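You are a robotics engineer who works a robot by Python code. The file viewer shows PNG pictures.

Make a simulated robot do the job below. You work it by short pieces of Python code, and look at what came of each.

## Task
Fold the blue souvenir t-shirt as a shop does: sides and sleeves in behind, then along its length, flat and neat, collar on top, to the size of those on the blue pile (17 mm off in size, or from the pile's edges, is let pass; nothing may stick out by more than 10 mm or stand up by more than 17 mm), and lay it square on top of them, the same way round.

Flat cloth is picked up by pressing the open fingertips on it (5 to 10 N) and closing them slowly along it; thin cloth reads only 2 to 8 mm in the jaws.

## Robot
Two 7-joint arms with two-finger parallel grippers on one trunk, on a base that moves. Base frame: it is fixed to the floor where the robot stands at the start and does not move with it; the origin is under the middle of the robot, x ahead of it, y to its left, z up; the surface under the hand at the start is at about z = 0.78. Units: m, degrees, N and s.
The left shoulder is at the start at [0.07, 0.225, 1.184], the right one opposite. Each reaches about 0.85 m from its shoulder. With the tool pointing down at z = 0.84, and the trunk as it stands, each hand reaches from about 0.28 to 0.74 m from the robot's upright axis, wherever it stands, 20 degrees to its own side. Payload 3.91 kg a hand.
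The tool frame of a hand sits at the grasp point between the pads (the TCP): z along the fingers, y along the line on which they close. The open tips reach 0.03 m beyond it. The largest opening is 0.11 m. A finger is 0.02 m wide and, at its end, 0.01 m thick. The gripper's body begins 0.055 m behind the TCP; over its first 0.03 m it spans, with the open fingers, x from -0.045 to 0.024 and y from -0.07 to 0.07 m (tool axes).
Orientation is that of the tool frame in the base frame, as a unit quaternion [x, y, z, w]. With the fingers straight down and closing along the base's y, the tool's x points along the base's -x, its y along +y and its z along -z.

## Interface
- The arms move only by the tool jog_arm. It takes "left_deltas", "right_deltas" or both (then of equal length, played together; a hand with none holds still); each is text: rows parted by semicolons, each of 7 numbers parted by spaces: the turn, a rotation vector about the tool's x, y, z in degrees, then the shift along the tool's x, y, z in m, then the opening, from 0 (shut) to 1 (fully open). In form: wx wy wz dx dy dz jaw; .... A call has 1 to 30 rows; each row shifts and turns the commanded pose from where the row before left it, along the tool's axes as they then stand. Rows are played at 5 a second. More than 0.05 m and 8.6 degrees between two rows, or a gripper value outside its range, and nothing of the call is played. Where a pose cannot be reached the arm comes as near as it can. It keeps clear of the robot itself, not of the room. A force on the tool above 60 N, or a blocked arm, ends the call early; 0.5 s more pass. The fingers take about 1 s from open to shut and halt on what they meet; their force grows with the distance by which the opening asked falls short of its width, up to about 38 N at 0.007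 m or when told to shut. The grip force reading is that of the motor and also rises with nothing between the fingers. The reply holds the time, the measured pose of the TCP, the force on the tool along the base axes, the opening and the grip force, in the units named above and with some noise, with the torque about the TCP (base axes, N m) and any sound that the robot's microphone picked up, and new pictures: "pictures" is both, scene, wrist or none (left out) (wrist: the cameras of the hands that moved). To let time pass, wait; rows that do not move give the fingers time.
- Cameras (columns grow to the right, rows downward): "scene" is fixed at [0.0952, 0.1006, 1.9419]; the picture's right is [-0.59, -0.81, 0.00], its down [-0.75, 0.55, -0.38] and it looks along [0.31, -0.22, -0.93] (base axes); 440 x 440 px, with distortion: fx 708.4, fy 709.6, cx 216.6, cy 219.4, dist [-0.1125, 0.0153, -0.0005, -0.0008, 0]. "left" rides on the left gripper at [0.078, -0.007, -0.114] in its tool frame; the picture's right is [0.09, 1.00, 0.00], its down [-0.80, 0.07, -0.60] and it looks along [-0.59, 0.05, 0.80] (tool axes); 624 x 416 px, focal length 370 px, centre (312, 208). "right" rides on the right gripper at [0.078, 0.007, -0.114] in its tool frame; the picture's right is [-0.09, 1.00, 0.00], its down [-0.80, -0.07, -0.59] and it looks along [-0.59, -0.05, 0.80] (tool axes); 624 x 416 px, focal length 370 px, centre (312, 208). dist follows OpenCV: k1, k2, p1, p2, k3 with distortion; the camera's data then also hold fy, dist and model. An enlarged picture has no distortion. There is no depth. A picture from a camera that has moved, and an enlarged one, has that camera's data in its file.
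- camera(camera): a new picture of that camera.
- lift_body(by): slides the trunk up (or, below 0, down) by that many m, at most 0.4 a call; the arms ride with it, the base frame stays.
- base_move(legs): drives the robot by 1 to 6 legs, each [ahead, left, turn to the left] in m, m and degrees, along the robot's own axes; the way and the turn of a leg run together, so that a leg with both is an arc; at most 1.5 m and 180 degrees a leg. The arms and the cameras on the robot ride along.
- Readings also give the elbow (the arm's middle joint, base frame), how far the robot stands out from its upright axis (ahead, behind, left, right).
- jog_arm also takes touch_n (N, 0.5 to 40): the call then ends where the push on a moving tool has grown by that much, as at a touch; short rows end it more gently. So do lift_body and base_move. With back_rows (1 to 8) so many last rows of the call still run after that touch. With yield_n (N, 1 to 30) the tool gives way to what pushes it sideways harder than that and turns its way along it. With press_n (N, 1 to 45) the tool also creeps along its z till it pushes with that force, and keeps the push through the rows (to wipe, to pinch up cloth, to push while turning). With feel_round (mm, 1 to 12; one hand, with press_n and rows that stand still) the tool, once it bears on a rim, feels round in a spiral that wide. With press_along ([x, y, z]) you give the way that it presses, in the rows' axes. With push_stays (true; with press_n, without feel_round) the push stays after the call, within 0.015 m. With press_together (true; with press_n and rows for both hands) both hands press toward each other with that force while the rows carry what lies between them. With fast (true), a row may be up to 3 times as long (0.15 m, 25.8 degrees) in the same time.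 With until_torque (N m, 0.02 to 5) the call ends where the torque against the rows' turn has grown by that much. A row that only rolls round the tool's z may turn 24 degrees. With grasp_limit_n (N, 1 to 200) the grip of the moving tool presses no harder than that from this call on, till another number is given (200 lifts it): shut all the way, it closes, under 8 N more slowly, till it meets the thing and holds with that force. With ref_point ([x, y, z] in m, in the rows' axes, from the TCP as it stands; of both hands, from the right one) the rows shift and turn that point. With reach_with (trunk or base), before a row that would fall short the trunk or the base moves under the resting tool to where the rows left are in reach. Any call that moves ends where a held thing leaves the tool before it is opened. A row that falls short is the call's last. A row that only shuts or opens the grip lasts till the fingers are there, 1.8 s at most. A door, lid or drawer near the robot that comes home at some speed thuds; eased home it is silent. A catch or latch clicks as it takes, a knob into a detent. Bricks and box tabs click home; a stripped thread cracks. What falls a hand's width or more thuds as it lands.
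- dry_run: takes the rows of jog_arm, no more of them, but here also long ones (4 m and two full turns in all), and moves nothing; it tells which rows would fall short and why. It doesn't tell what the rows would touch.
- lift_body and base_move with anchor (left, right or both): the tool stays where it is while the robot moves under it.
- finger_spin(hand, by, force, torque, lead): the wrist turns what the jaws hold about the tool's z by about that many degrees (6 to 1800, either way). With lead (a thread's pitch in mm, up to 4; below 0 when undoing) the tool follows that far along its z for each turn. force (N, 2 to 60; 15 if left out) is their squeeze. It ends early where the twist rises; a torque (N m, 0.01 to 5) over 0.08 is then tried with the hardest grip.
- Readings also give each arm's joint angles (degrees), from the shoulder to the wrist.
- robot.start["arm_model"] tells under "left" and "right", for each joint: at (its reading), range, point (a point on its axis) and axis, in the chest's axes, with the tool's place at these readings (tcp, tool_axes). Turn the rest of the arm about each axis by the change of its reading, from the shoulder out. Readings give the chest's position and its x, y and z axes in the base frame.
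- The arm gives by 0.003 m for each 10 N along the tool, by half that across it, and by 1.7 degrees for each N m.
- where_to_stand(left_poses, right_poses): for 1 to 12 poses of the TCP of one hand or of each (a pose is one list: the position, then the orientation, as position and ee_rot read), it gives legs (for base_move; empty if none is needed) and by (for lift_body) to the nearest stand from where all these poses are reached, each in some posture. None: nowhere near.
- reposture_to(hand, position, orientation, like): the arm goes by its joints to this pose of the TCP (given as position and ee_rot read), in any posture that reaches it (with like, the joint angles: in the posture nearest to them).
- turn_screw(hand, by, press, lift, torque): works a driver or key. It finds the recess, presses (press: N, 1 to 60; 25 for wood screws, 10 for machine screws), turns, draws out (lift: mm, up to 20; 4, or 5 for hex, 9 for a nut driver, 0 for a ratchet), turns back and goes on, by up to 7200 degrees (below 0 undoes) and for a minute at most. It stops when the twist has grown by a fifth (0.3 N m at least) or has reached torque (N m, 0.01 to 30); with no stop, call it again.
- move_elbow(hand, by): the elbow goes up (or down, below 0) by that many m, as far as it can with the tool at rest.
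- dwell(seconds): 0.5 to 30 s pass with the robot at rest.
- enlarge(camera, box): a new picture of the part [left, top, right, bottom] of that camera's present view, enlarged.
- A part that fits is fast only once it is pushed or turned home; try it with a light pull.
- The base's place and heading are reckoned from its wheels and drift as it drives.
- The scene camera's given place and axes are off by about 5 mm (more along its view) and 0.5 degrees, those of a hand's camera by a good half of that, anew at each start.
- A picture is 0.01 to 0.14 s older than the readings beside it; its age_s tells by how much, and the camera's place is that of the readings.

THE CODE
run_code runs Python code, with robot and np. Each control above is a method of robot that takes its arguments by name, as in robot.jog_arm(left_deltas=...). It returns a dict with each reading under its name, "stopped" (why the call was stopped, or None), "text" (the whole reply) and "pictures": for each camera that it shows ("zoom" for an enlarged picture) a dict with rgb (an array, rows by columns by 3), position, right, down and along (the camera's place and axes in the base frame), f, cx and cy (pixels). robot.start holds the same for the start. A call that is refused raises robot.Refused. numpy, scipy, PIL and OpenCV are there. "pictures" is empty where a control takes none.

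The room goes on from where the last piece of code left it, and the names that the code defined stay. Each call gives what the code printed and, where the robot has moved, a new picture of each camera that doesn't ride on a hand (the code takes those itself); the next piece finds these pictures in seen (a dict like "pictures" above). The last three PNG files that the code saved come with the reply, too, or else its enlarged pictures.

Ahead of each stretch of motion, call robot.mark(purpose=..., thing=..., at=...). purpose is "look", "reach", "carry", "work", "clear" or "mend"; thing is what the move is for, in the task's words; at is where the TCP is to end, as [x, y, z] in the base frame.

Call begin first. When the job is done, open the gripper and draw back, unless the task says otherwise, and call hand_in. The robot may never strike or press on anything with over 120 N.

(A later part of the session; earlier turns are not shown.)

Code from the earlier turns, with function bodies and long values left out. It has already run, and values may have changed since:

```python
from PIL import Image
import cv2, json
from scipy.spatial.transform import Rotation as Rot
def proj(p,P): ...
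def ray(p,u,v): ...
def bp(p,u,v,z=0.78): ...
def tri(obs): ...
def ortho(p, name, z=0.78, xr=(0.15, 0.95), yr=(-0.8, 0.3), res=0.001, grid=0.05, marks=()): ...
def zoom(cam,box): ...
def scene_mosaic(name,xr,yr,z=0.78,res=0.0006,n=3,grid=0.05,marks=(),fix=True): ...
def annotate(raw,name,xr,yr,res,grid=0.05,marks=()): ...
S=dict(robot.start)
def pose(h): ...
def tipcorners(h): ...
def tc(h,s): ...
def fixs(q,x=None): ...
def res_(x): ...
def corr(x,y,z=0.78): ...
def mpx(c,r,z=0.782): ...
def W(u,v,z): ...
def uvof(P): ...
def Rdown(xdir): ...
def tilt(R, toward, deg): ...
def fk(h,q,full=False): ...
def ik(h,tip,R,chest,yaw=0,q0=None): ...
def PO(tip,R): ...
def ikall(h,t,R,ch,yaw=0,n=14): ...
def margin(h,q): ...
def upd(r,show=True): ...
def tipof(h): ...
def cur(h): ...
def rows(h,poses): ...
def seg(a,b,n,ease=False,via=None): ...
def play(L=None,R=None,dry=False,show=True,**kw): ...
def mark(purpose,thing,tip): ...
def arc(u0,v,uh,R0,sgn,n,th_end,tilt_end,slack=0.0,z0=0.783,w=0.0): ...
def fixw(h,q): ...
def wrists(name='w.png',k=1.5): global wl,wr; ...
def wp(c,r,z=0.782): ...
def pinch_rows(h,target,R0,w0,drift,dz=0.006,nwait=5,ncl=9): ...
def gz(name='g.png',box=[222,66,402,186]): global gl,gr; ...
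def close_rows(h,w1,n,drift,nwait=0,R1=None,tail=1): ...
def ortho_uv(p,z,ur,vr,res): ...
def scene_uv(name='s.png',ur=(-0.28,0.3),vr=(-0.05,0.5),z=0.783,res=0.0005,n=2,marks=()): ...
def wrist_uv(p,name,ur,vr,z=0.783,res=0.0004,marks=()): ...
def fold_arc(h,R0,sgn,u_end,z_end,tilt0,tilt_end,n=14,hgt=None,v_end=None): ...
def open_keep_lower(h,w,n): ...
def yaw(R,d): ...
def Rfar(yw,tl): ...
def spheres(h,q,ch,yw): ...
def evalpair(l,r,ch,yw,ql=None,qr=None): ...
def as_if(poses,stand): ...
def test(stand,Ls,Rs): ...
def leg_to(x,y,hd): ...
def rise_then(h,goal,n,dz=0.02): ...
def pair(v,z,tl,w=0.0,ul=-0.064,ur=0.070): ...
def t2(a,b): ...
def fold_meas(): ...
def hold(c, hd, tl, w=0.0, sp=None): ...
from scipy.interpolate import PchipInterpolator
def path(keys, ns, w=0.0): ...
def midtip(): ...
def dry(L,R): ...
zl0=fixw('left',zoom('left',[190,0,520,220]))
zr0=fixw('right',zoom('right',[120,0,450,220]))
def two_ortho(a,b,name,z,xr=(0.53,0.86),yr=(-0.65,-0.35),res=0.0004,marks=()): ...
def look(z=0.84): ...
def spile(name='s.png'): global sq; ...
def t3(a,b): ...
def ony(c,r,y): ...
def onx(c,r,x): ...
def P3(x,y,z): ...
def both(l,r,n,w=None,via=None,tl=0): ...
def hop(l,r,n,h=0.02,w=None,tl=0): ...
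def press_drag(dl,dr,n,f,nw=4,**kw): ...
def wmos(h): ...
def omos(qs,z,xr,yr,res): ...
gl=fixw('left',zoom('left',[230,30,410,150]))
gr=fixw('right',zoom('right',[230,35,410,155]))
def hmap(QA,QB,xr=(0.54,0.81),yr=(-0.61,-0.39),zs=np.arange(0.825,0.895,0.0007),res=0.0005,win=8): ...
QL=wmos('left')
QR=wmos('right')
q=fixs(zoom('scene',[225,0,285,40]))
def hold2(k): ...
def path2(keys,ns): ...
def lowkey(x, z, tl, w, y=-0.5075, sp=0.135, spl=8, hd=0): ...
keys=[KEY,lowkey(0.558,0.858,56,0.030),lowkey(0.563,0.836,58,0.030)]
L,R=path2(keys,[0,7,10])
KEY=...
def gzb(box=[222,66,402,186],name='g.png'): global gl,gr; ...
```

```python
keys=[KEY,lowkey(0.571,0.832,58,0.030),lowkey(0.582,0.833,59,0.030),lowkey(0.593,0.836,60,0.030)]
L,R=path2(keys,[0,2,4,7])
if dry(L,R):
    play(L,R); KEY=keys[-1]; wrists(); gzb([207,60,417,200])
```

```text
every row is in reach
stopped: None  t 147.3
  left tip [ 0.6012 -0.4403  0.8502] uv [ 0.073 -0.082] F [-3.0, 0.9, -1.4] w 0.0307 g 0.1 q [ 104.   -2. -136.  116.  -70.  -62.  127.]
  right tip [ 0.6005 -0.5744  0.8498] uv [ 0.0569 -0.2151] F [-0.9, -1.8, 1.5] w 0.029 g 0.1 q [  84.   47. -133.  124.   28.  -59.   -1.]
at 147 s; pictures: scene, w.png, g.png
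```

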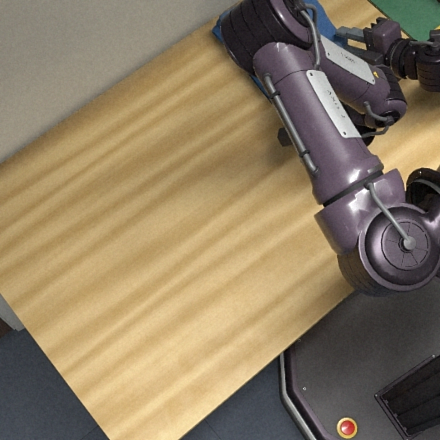

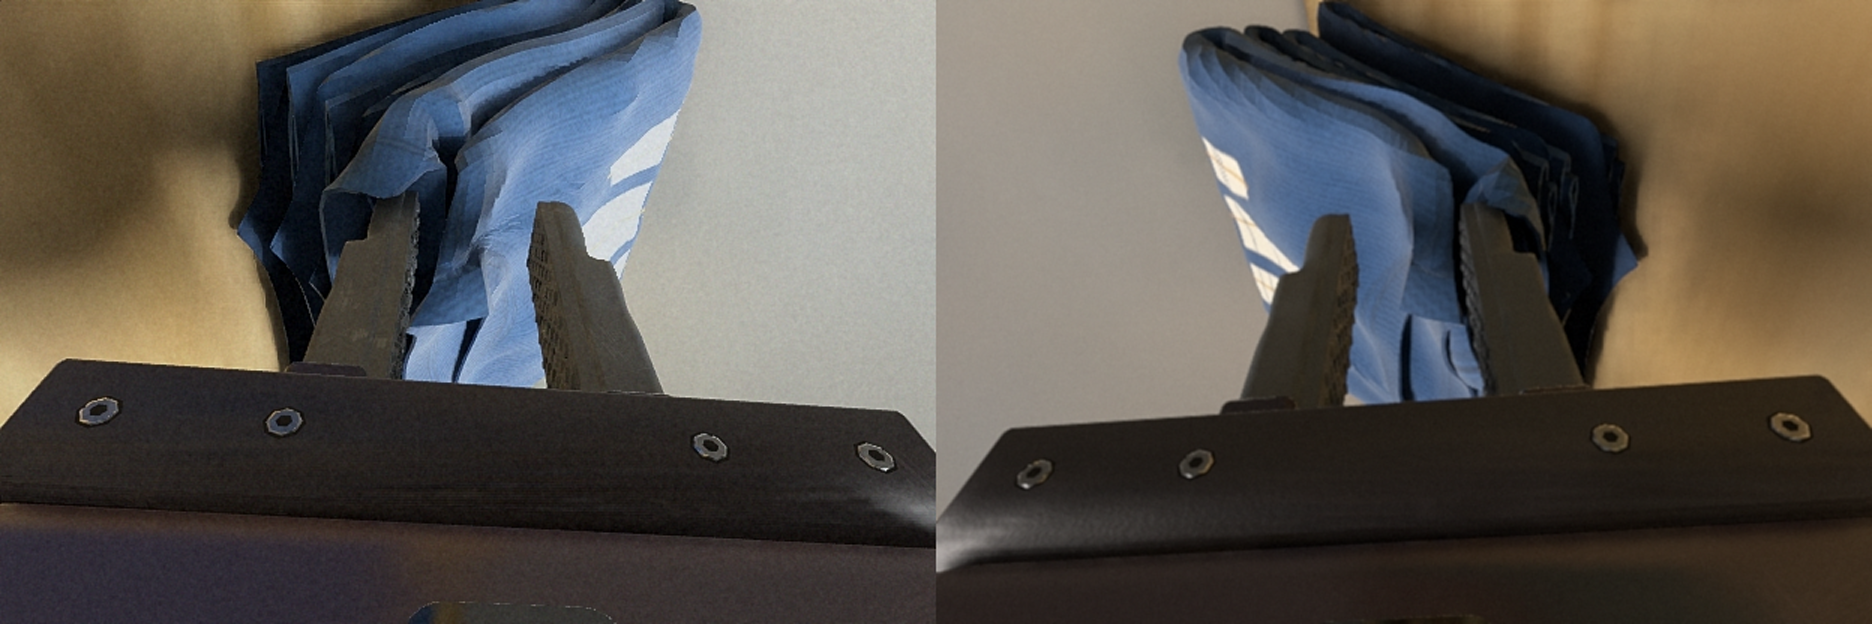

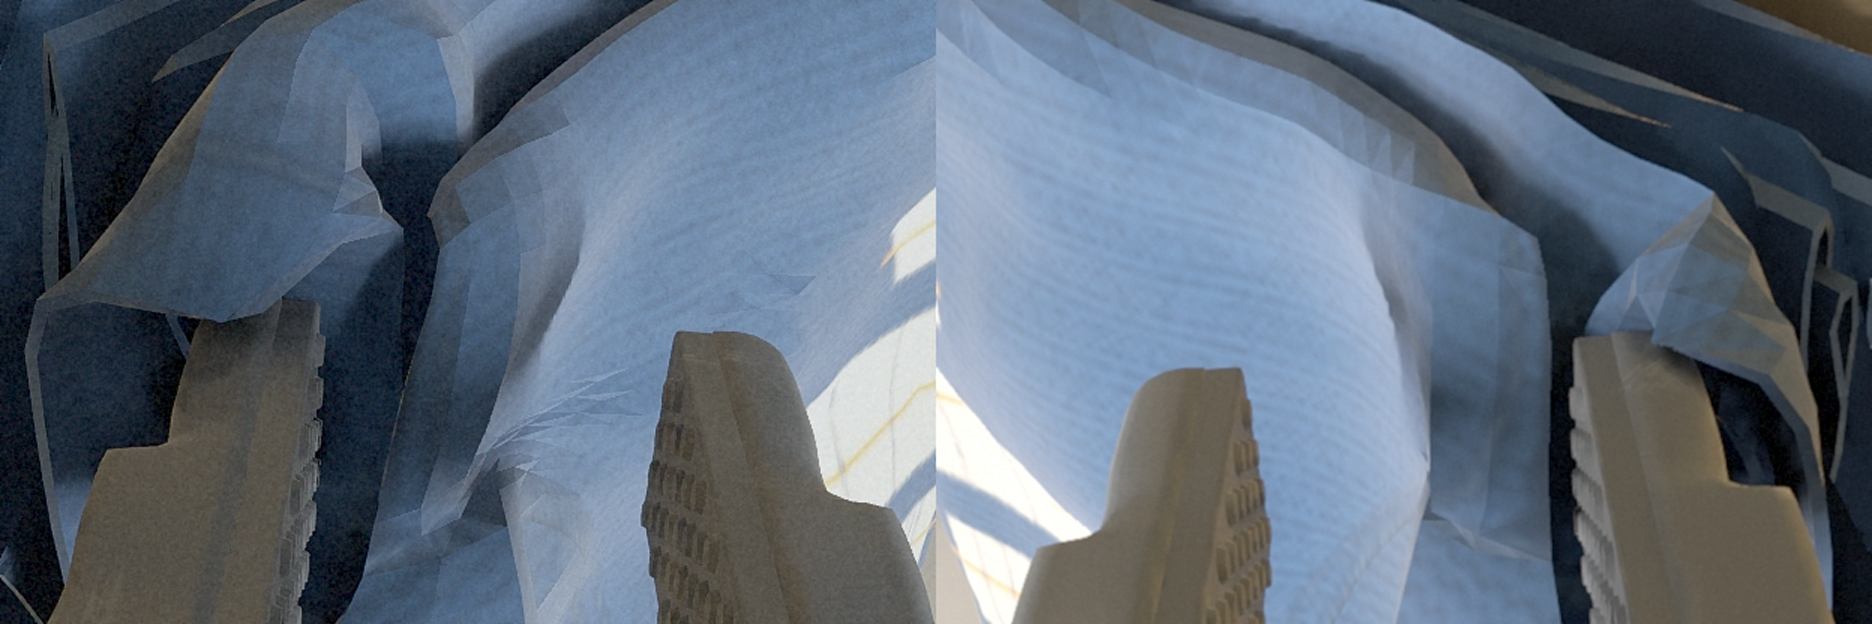

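```python
k1=[0.598,-0.5075,0.853,0,62,0.0,0.135,8]
L,R=path2([KEY,k1],[0,4]); L+=[L[-1]]*2; R+=[R[-1]]*2
play(L,R,grasp_limit_n=16); gzb([207,60,417,200],'g1.png')
if min(S['left_gripper_width'],S['right_gripper_width'])>0.001:
    k2=[0.573,-0.5065,0.862,0,62,0.0,0.137,8]
    L,R=path2([k1,[0.590,-0.507,0.861,0,62,0,0.136,8],k2],[0,2,6])
    if dry(L,R):
        mark('mend','even up the halves of the folded blue t-shirt',P3(*k2[:3]))
        play(L,R); KEY=k2; wrists(); gzb([187,40,437,207])
```

```text
stopped: None  t 150.2
  left tip [ 0.597  -0.4402  0.8534] uv [ 0.0689 -0.0813] F [-0.5, -0.6, -0.8] w 0.0025 g 15.9 q [ 100.   -2. -135.  115.  -77.  -66.  132.]
  right tip [ 0.5976 -0.5748  0.8528] uv [ 0.0539 -0.2151] F [0.2, -2.1, 1.7] w 0.0022 g 15.6 q [  78.   48. -131.  123.   40.  -58.  -13.]
every row is in reach
stopped: None  t 151.9
  left tip [ 0.5731 -0.4381  0.862 ] uv [ 0.0454 -0.0765] F [-0.4, -0.5, -0.7] w 0.0025 g 15.2 q [ 107.  -16. -140.  119.  -85.  -56.  154.]
  right tip [ 0.5738 -0.5755  0.8627] uv [ 0.0302 -0.213 ] F [-0.1, -0.5, 1.8] w 0.0022 g 15.8 q [  69.   51. -125.  128.   49.  -58.  -29.]
at 152 s; pictures: scene, g1.png, w.png, g.png
```

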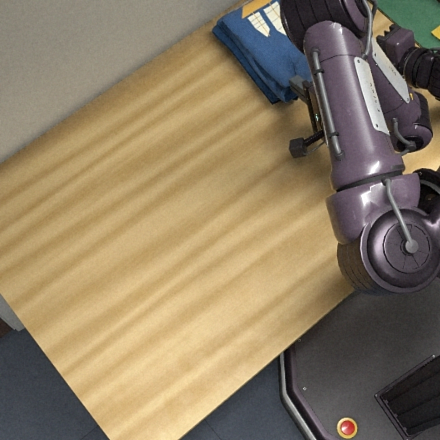

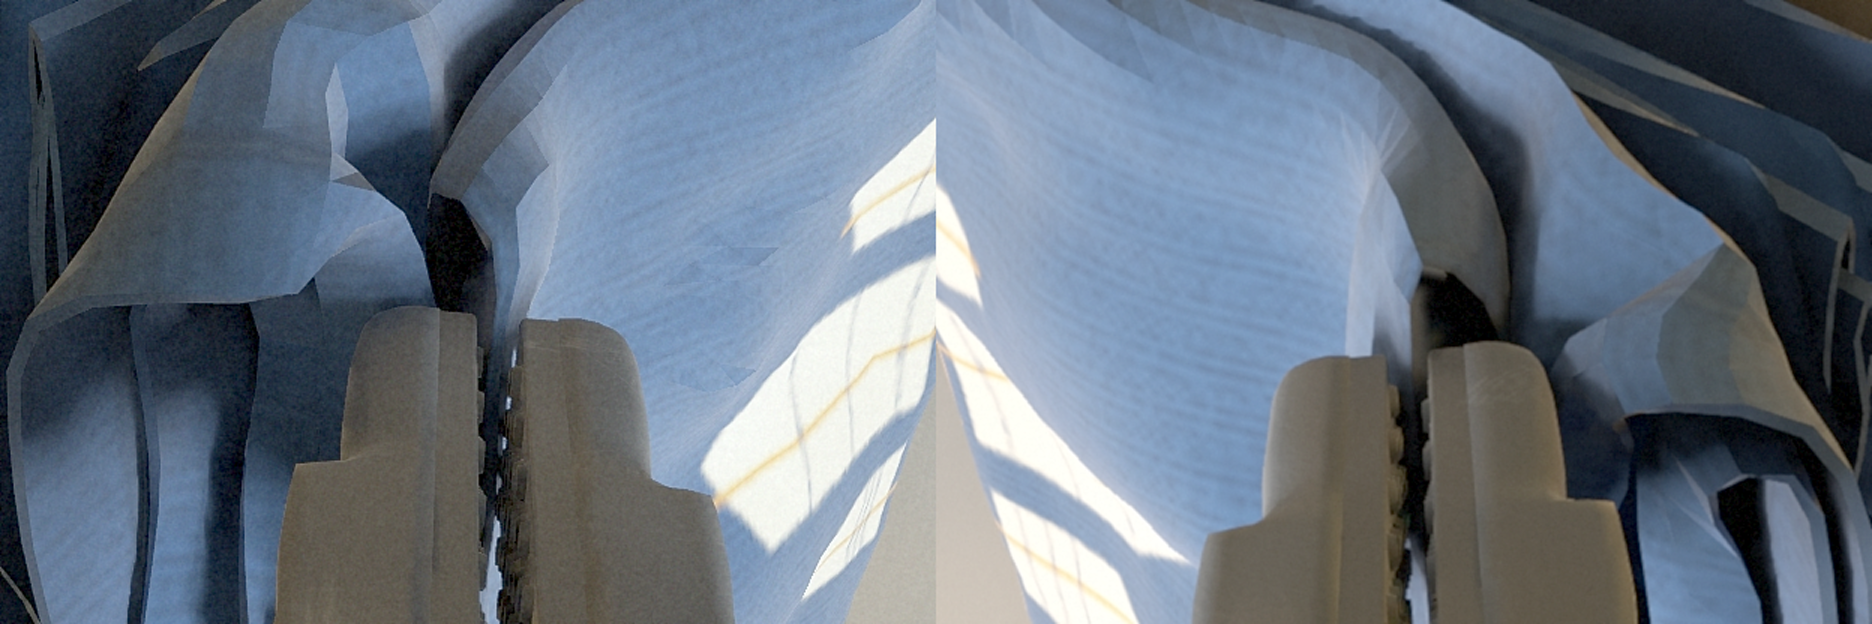

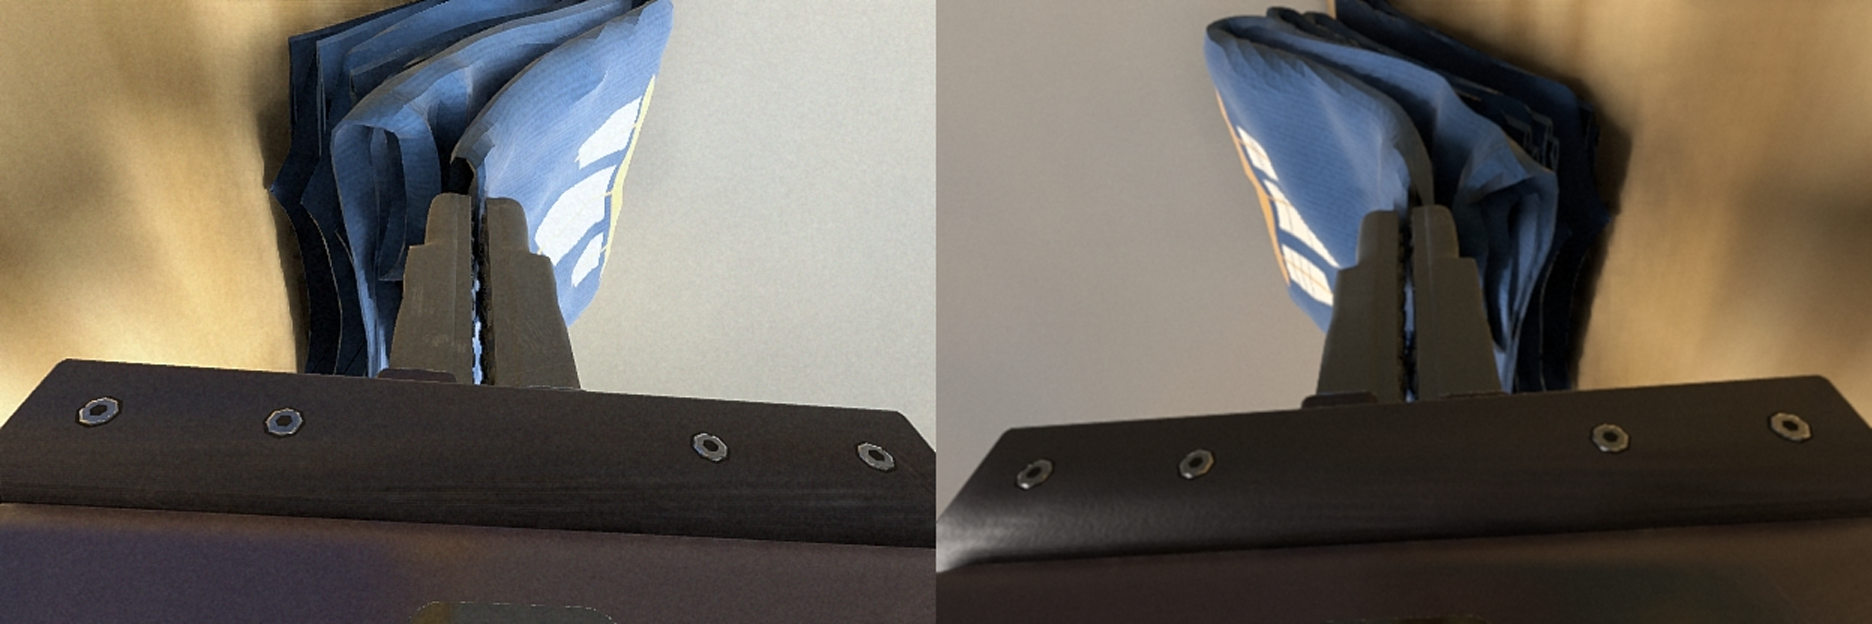

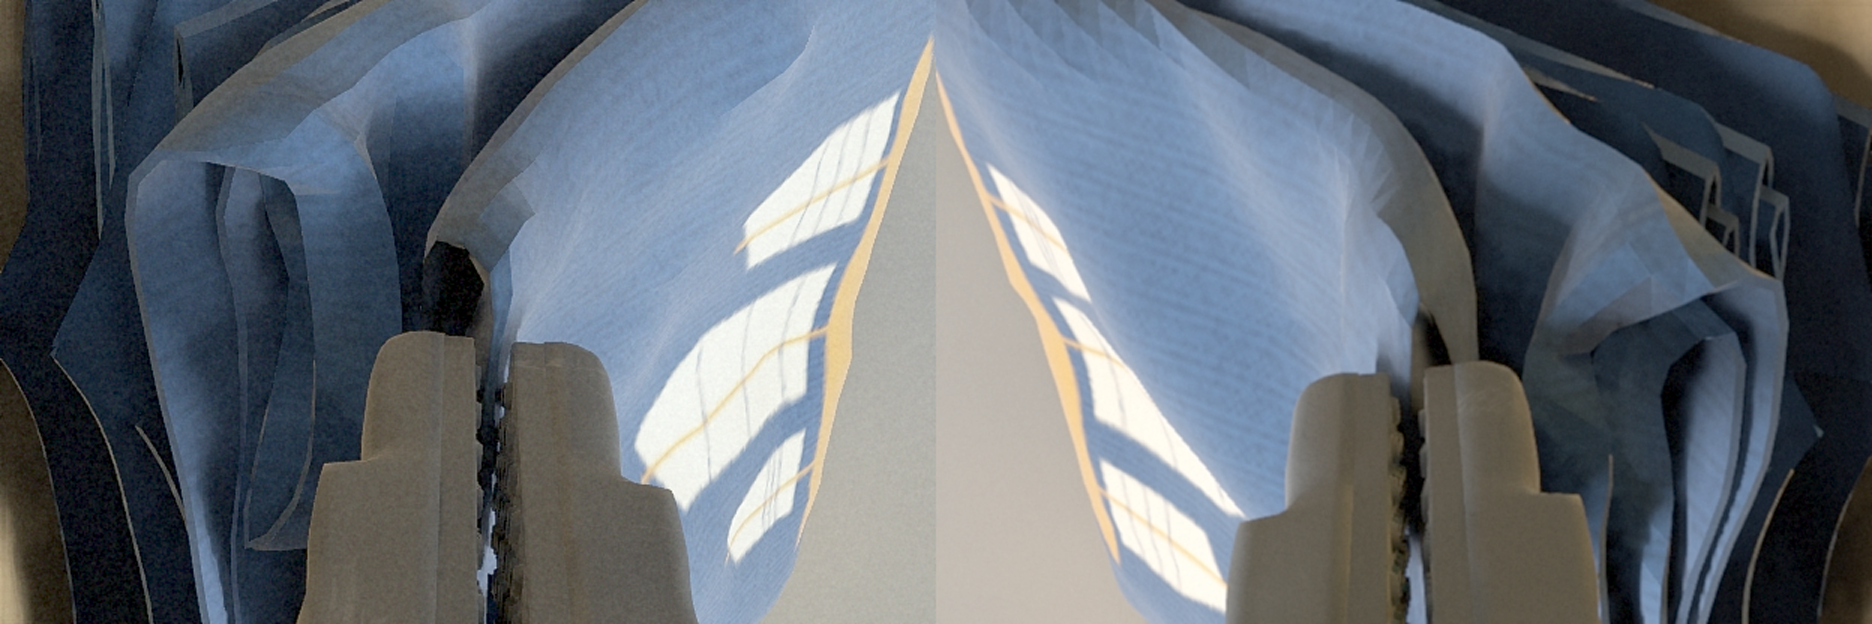

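```python
def tz(a,b):
    Xx,e=tri([(gl,a[0]/1.5,a[1]/1.5),(gr,(b[0]-936)/1.5,b[1]/1.5)]); return np.round(Xx,4),e
spile(); B1=(wl,wr,gl,gr)
print('foot3',tz((818,468),(1002,210)),'foot2',tz((828,330),(1063,342)))
annotate(ortho(sq,None,0.866,(0.53,0.86),(-0.65,-0.35),0.0004,0),'a.png',(0.53,0.86),(-0.65,-0.35),0.0004)
print('hem corner L',ony(340,122,-0.409),'R',ony(1556,178,-0.597))
```

```text
foot3 (array([ 0.736 , -0.5413,  0.8787]), [array([-4.2, -1.1]), array([-5. ,  1.2])]) foot2 (array([ 0.738 , -0.5063,  0.8724]), [array([-0.1,  0. ]), array([-0.2, -0. ])])
hem corner L [ 0.5554 -0.409   0.8316] R [ 0.549  -0.597   0.8343]
at 152 s; pictures: s.png, a.png
```

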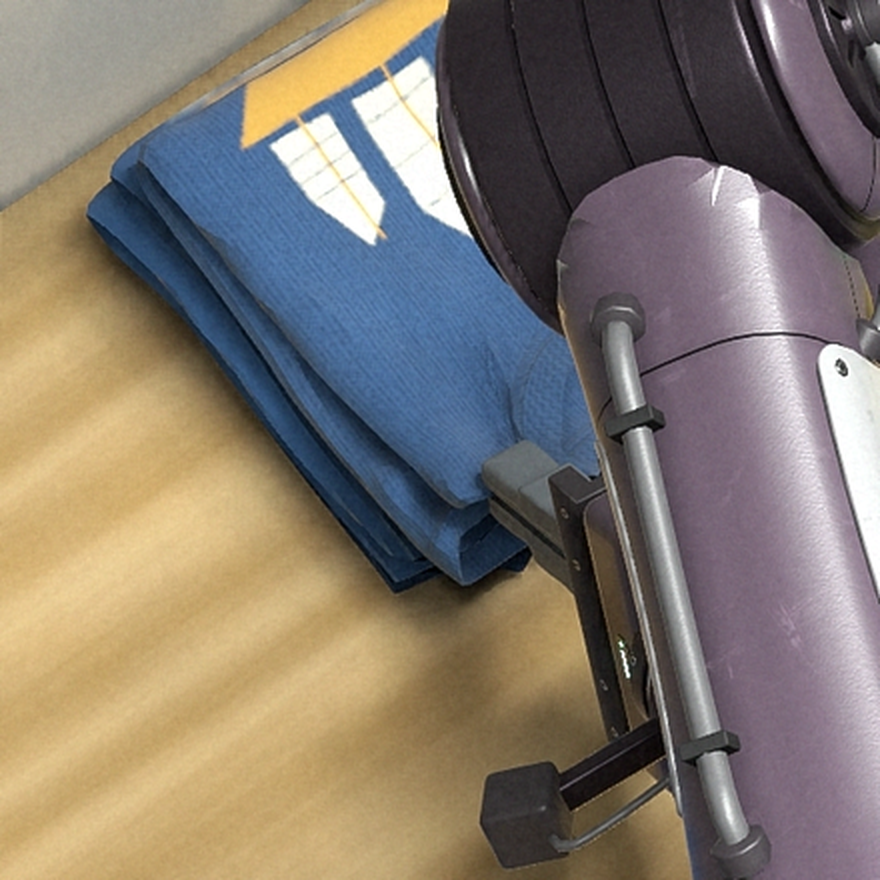

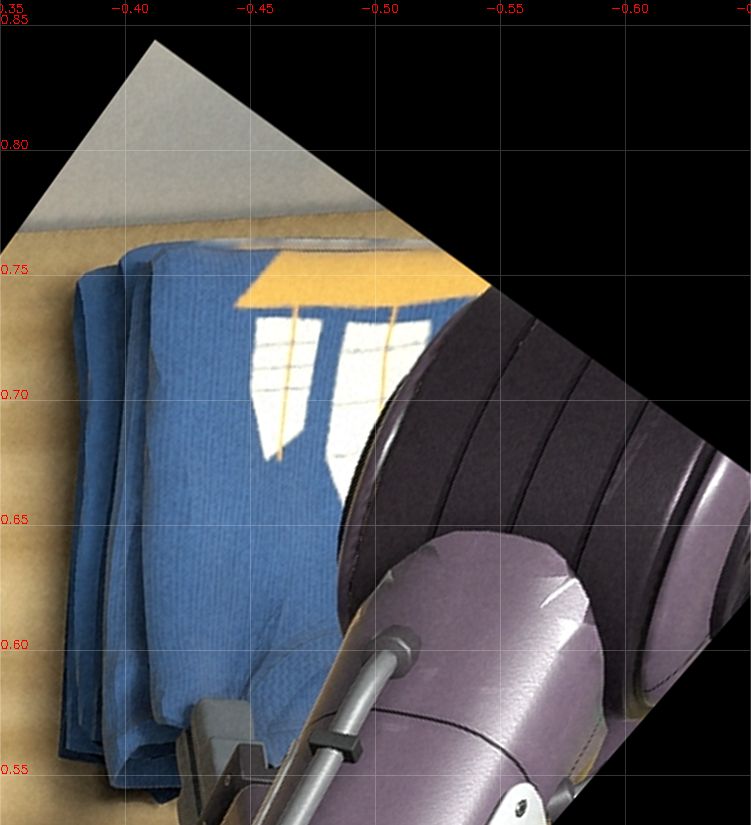

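```python
k1=[0.566,-0.5065,0.853,0,60,0.0,0.137,8]; k2=[0.569,-0.5065,0.861,0,60,0.036,0.137,8]
L,R=path2([KEY,k1,k2],[0,3,6])
if dry(L,R):
    mark('mend','shoulders and hem of the folded blue t-shirt',P3(0.52,-0.504,0.85))
    play(L,R,grasp_limit_n=200)
    x0,y0,h0=S['robot x, y, heading']; r=upd(robot.base_move(legs=[leg_to(x0-0.05,y0,h0)]))
    wrists(); gzb([187,60,437,227]); spile()
```

```text
every row is in reach
stopped: None  t 154.1
  left tip [ 0.5688 -0.4379  0.8606] uv [ 0.0411 -0.0758] F [-1.7, -0.6, -1.4] w 0.0363 g 0.0 q [ 108.  -14. -139.  121.  -81.  -57.  150.]
  right tip [ 0.5682 -0.5743  0.8601] uv [ 0.0248 -0.2112] F [-0.5, -2.0, 1.2] w 0.0362 g 0.0 q [  68.   54. -122.  129.   41.  -59.  -23.]
stopped: None  t 155.6
  left tip [ 0.5184 -0.4385  0.8605] uv [-0.009  -0.0706] F [-0.6, 0.3, -1.0] w 0.0363 g 0.0 q [ 108.  -14. -139.  121.  -81.  -57.  150.]
  right tip [ 0.518  -0.5749  0.8601] uv [-0.0251 -0.2061] F [0.0, -1.3, 1.2] w 0.0362 g 0.0 q [  68.   54. -122.  129.   41.  -59.  -23.]
at 156 s; pictures: scene, w.png, g.png, s.png
```

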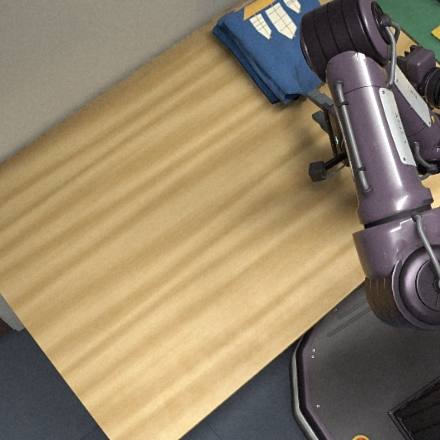

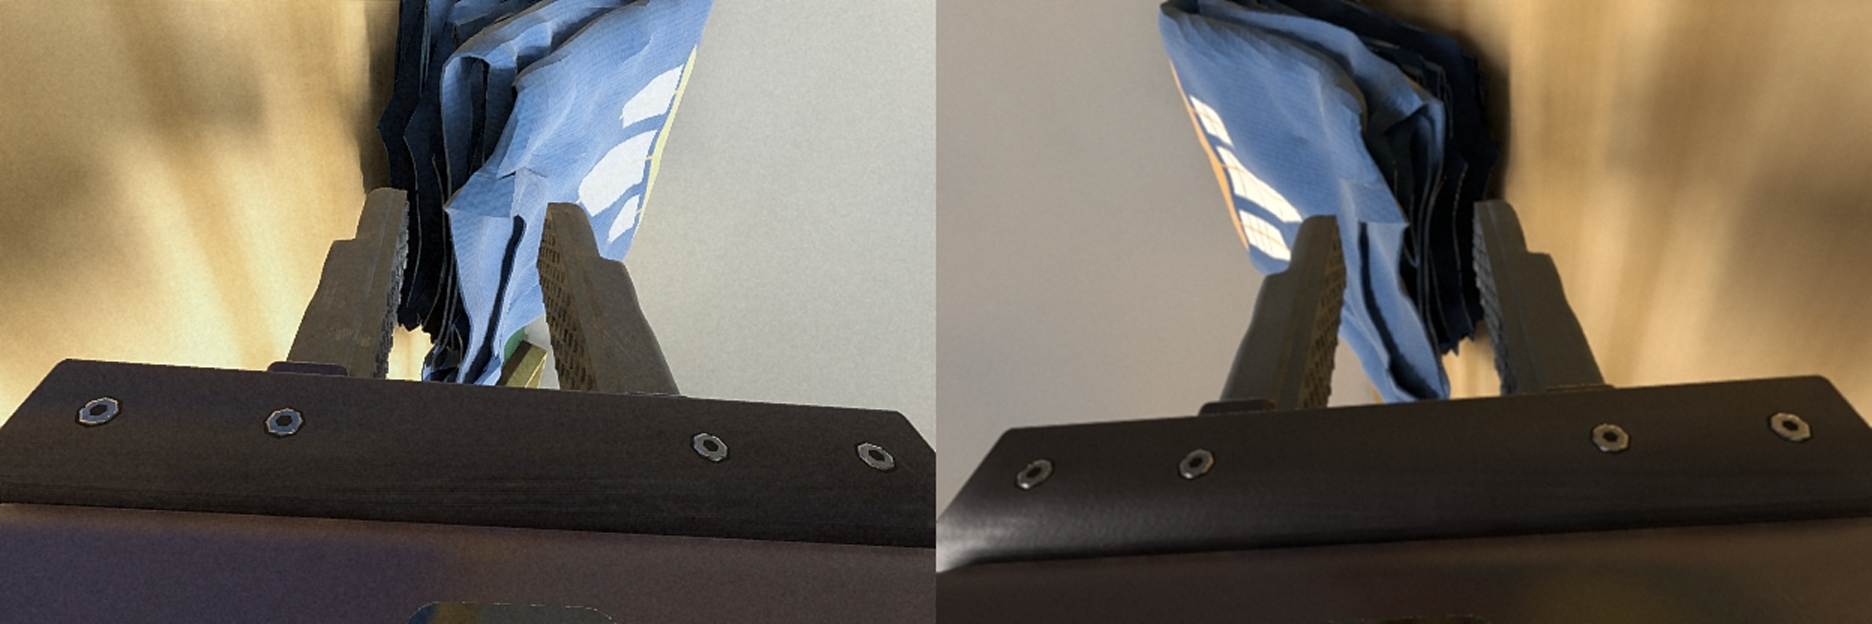

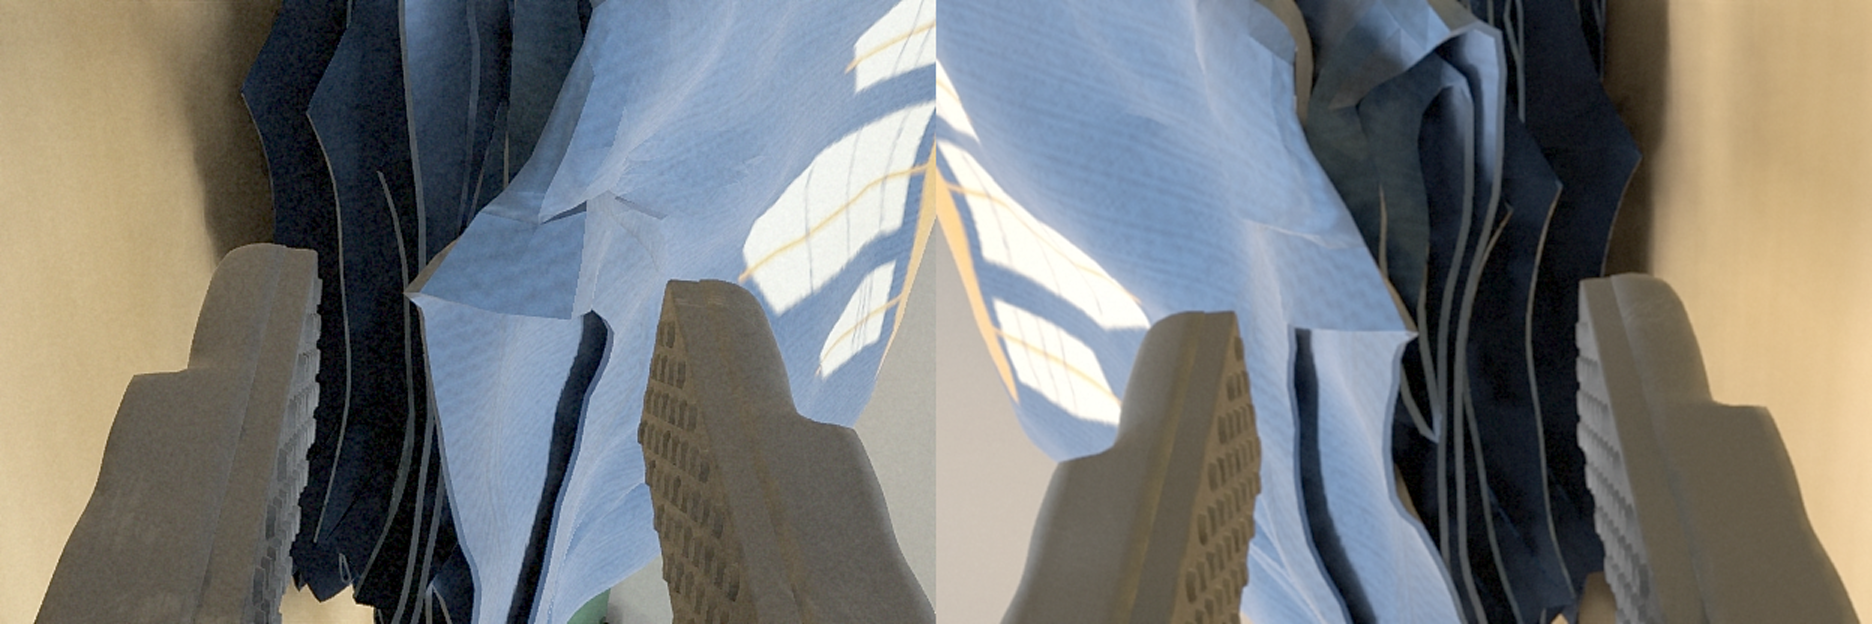

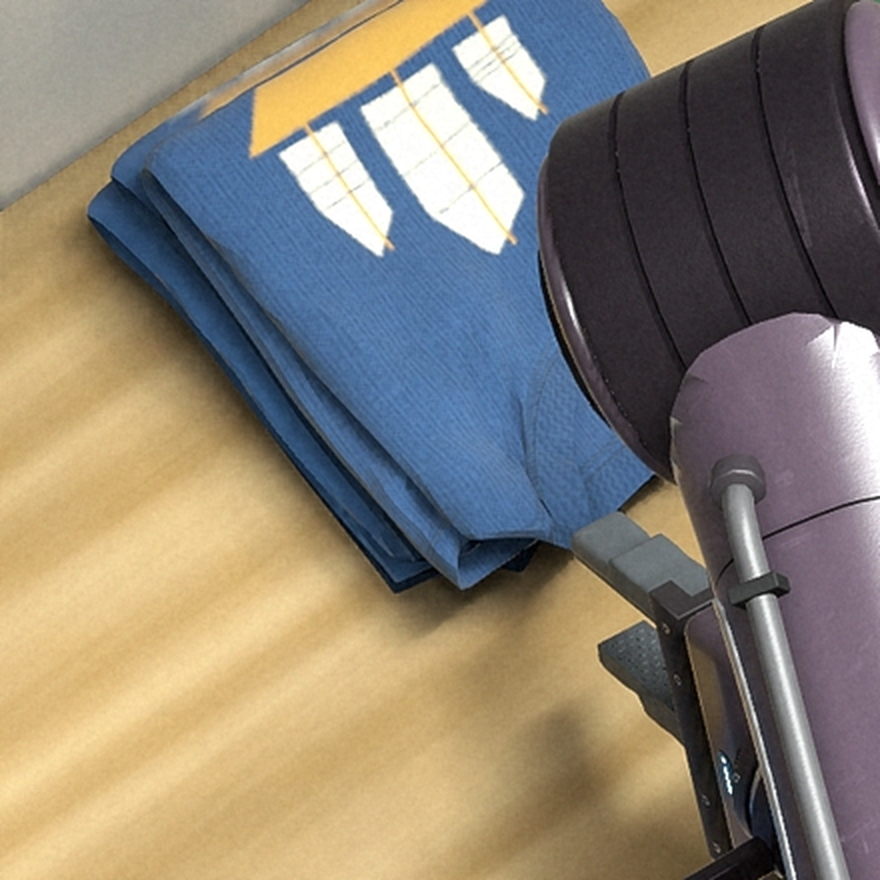

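```python
print('colL',t3((443,208),(1449,393)))
print('hemL',tri([(sq,461/2,588/2),(wl,446/1.5,62/1.5)]),'shL',tri([(sq,470/2,538/2),(wl,516/1.5,84/1.5)]))
print('hemR',tri([(B1[1],(1556-936)/1.5,178/1.5),(wr,(1443-936)/1.5,104/1.5),(wl,424/1.5,378/1.5)]))
print('hem bottom',onx(443,130,0.56),onx(1445,130,0.556),'shR',onx(1360,115,0.563))
KEY=[*midtip(),0,60,0.036,0.137,8]
kk=dict(y=-0.504,sp=0.142,spl=6)
keys=[KEY,lowkey(0.520,0.814,63,0.050,**kk),lowkey(0.555,0.812,63,0.050,**kk),lowkey(0.580,0.814,63,0.048,**kk)]
L,R=path2(keys,[0,5,8,11])
if dry(L,R):
    mark('mend','shoulders and hem of the folded blue t-shirt',P3(0.588,-0.504,0.84))
    play(L[:8],R[:8]); wrists(); gzb([187,60,437,227]); rest=(L[8:],R[8:])
```

```text
colL (array([ 0.5424, -0.4557,  0.8369]), [array([-0.9, -0.1]), array([-0.7, -0. ])])
hemL (array([ 0.56381625, -0.41382309,  0.822246  ]), [array([ 0.8, -0.6]), array([-0.2, -1.6])]) shL (array([ 0.56728388, -0.41630145,  0.84770354]), [array([-0.6,  0.1]), array([-0. ,  0.7])])
hemR (array([ 0.5629422 , -0.58639617,  0.82029034]), [array([ 2. , -2.4]), array([-1.5,  2. ]), array([-0.1, -0. ])])
hem bottom [ 0.56   -0.4368  0.8251] [ 0.556  -0.5815  0.8234] shR [ 0.563  -0.5935  0.8515]
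every row is in reach
stopped: None  t 157.7
  left tip [ 0.5674 -0.4333  0.8353] uv [ 0.0402 -0.071 ] F [-1.6, -0.3, -2.0] w 0.0503 g 0.0 q [ 103.   -9. -143.  111.  -71.  -61.  135.]
  right tip [ 0.5671 -0.5749  0.8354] uv [ 0.0237 -0.2117] F [-1.3, -1.6, 2.0] w 0.0503 g 0.0 q [  65.   48. -118.  118.   40.  -56.  -21.]
at 158 s; pictures: scene, w.png, g.png
```

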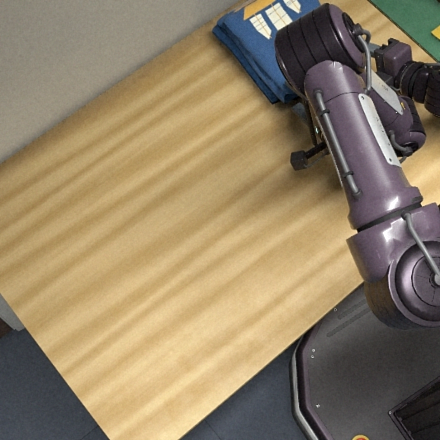

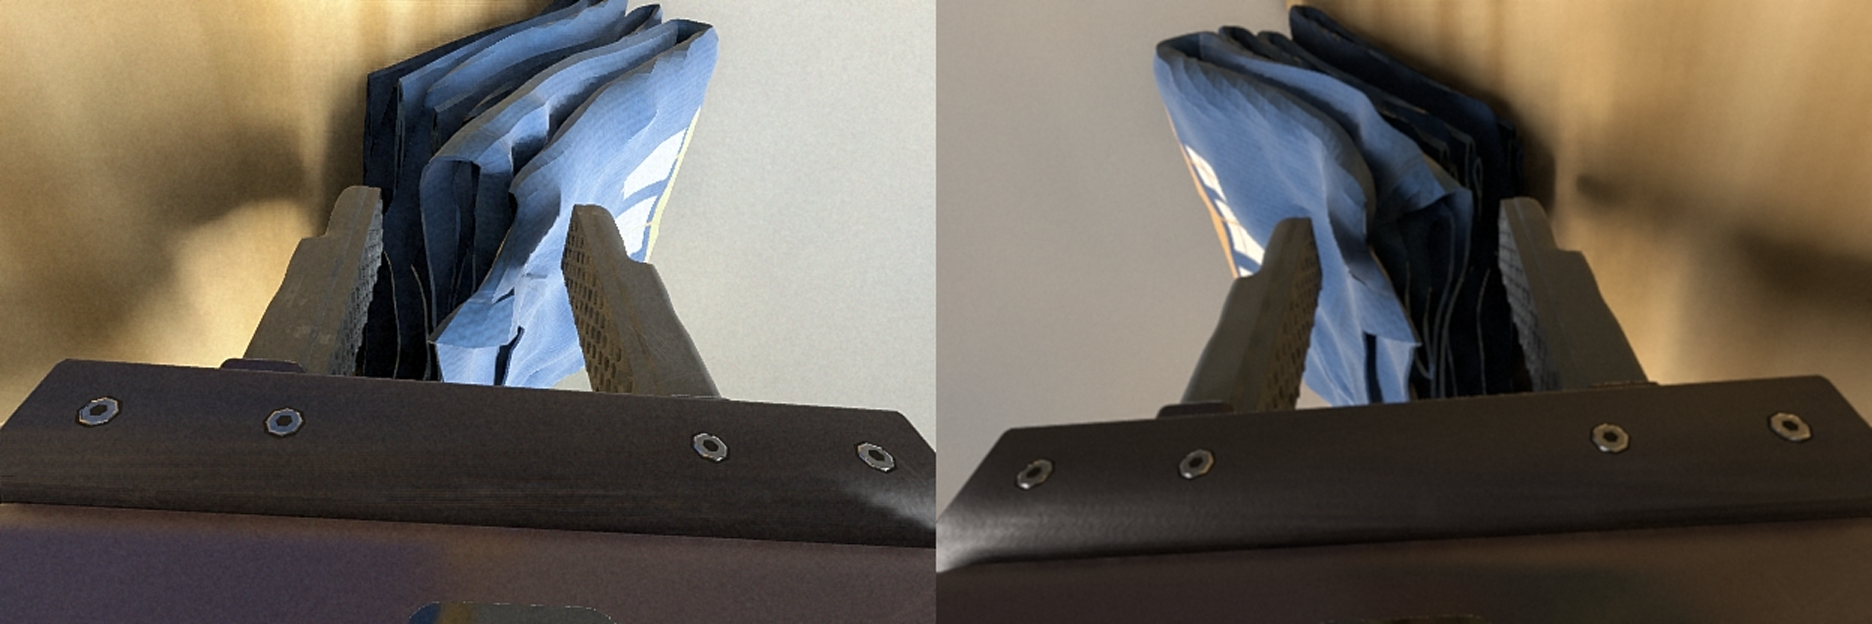

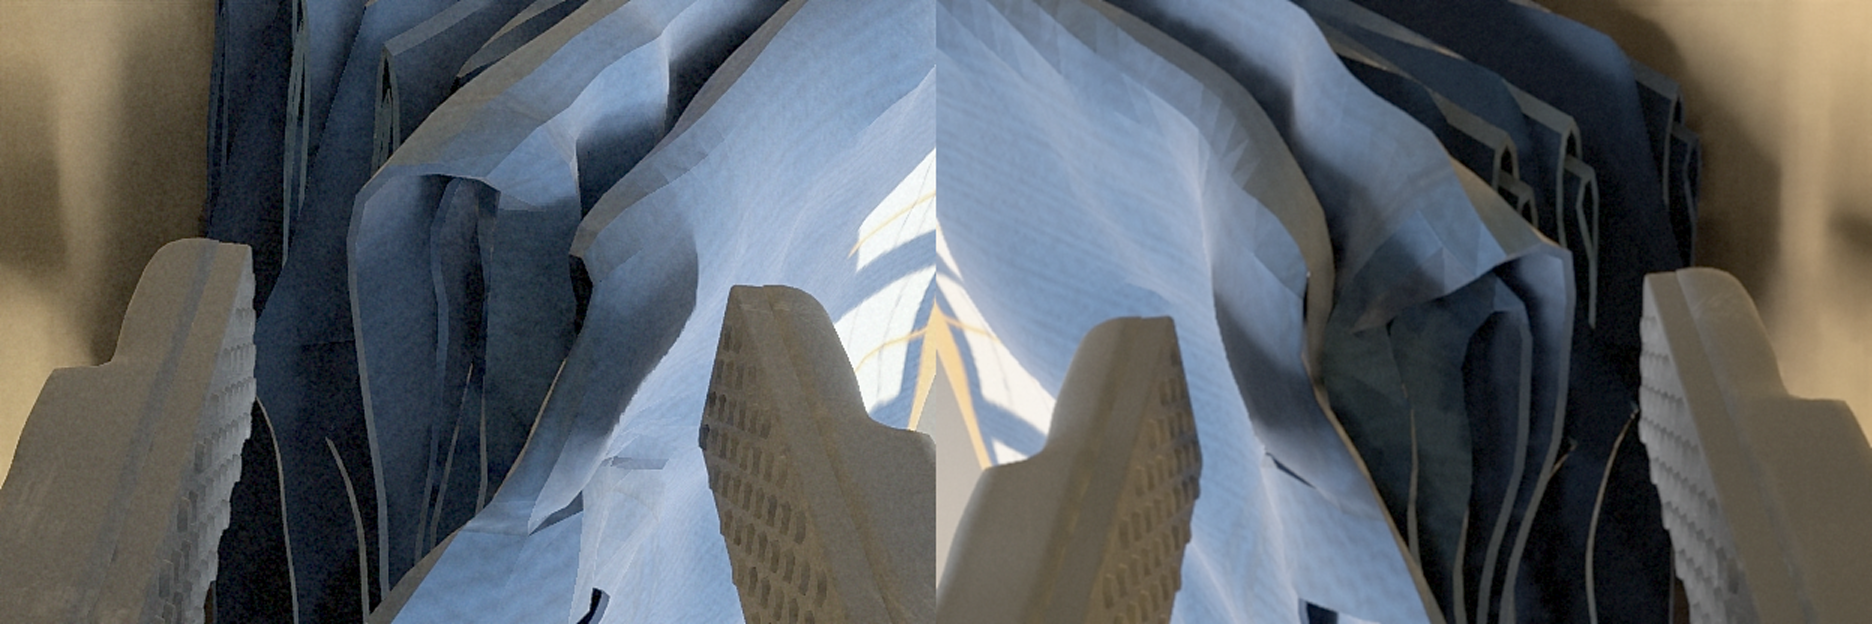

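```python
import inspect
print(keys)
print(tipof('left'),tipof('right'))
wrists()
```

```text
[[np.float64(0.5182266724556657), np.float64(-0.5067188323078493), np.float64(0.8603354361420718), 0, 60, 0.036, 0.137, 8], [np.float64(0.5318037529932282), -0.504, np.float64(0.8371661696288976), 0, 63, 0.05, 0.142, 6], [np.float64(0.5668037529932283), -0.504, np.float64(0.8351661696288977), 0, 63, 0.05, 0.142, 6], [np.float64(0.5913497624934886), -0.504, np.float64(0.8362751631047092), 0, 63, 0.048, 0.142, 6]]
[ 0.56738626 -0.43325332  0.83526385] [ 0.5671077  -0.57489519  0.8354226 ]
at 158 s; pictures: w.png
```

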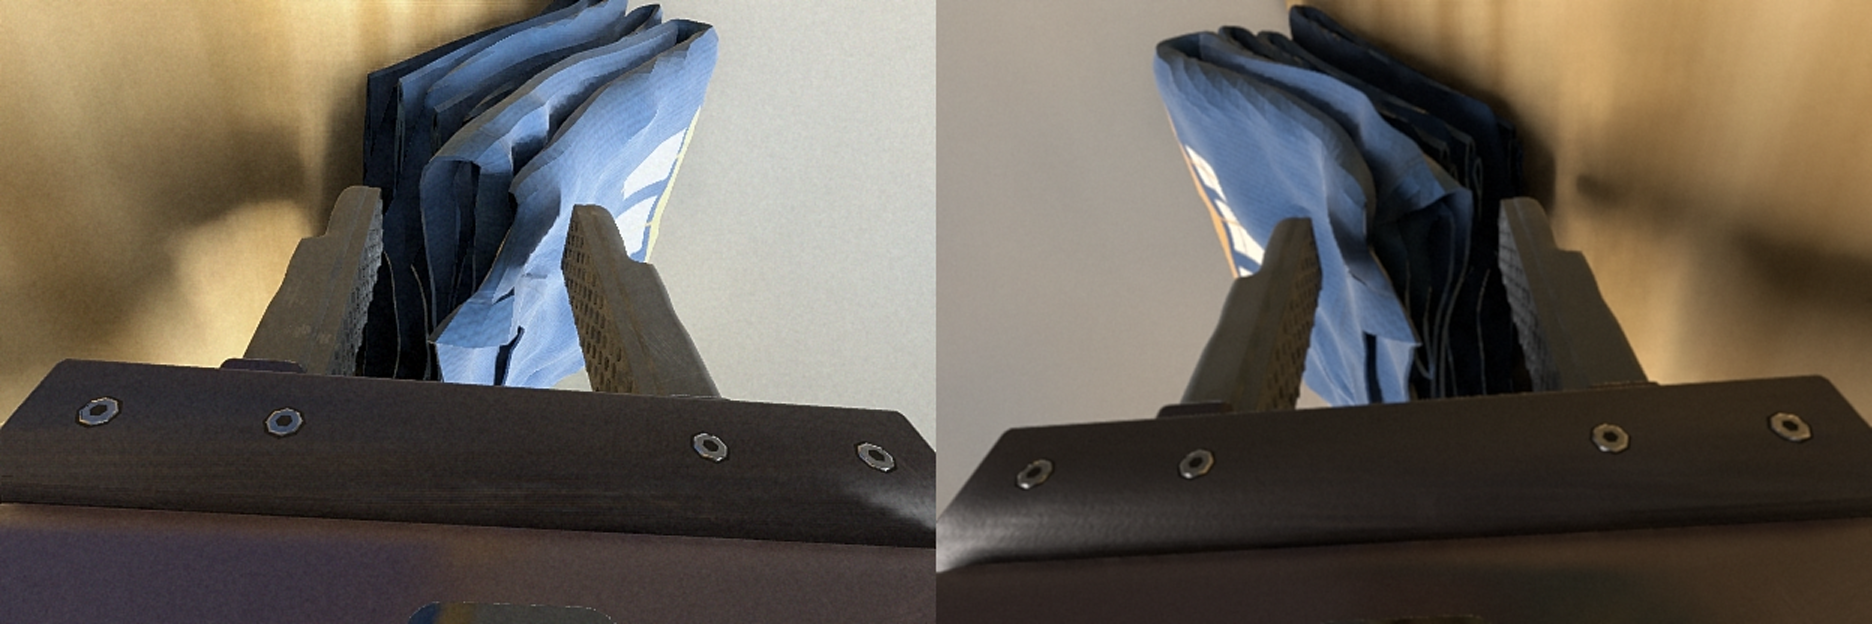

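```python
mark('mend','blue souvenir t-shirt',[0.591,-0.504,0.836])
r=play(*rest)
wrists(); gzb([200,90,440,250])
```

```text
stopped: None  t 158.8
  left tip [ 0.5911 -0.4323  0.837 ] uv [ 0.0639 -0.0728] F [-3.4, -0.3, -1.5] w 0.0474 g 0.2 q [ 105.   -5. -143.  109.  -60.  -61.  123.]
  right tip [ 0.5907 -0.5753  0.8364] uv [ 0.047  -0.2148] F [-1.1, -1.0, 1.7] w 0.0473 g 0.2 q [  65.   47. -114.  114.   33.  -55.  -16.]
at 160 s; pictures: scene, w.png, g.png
```

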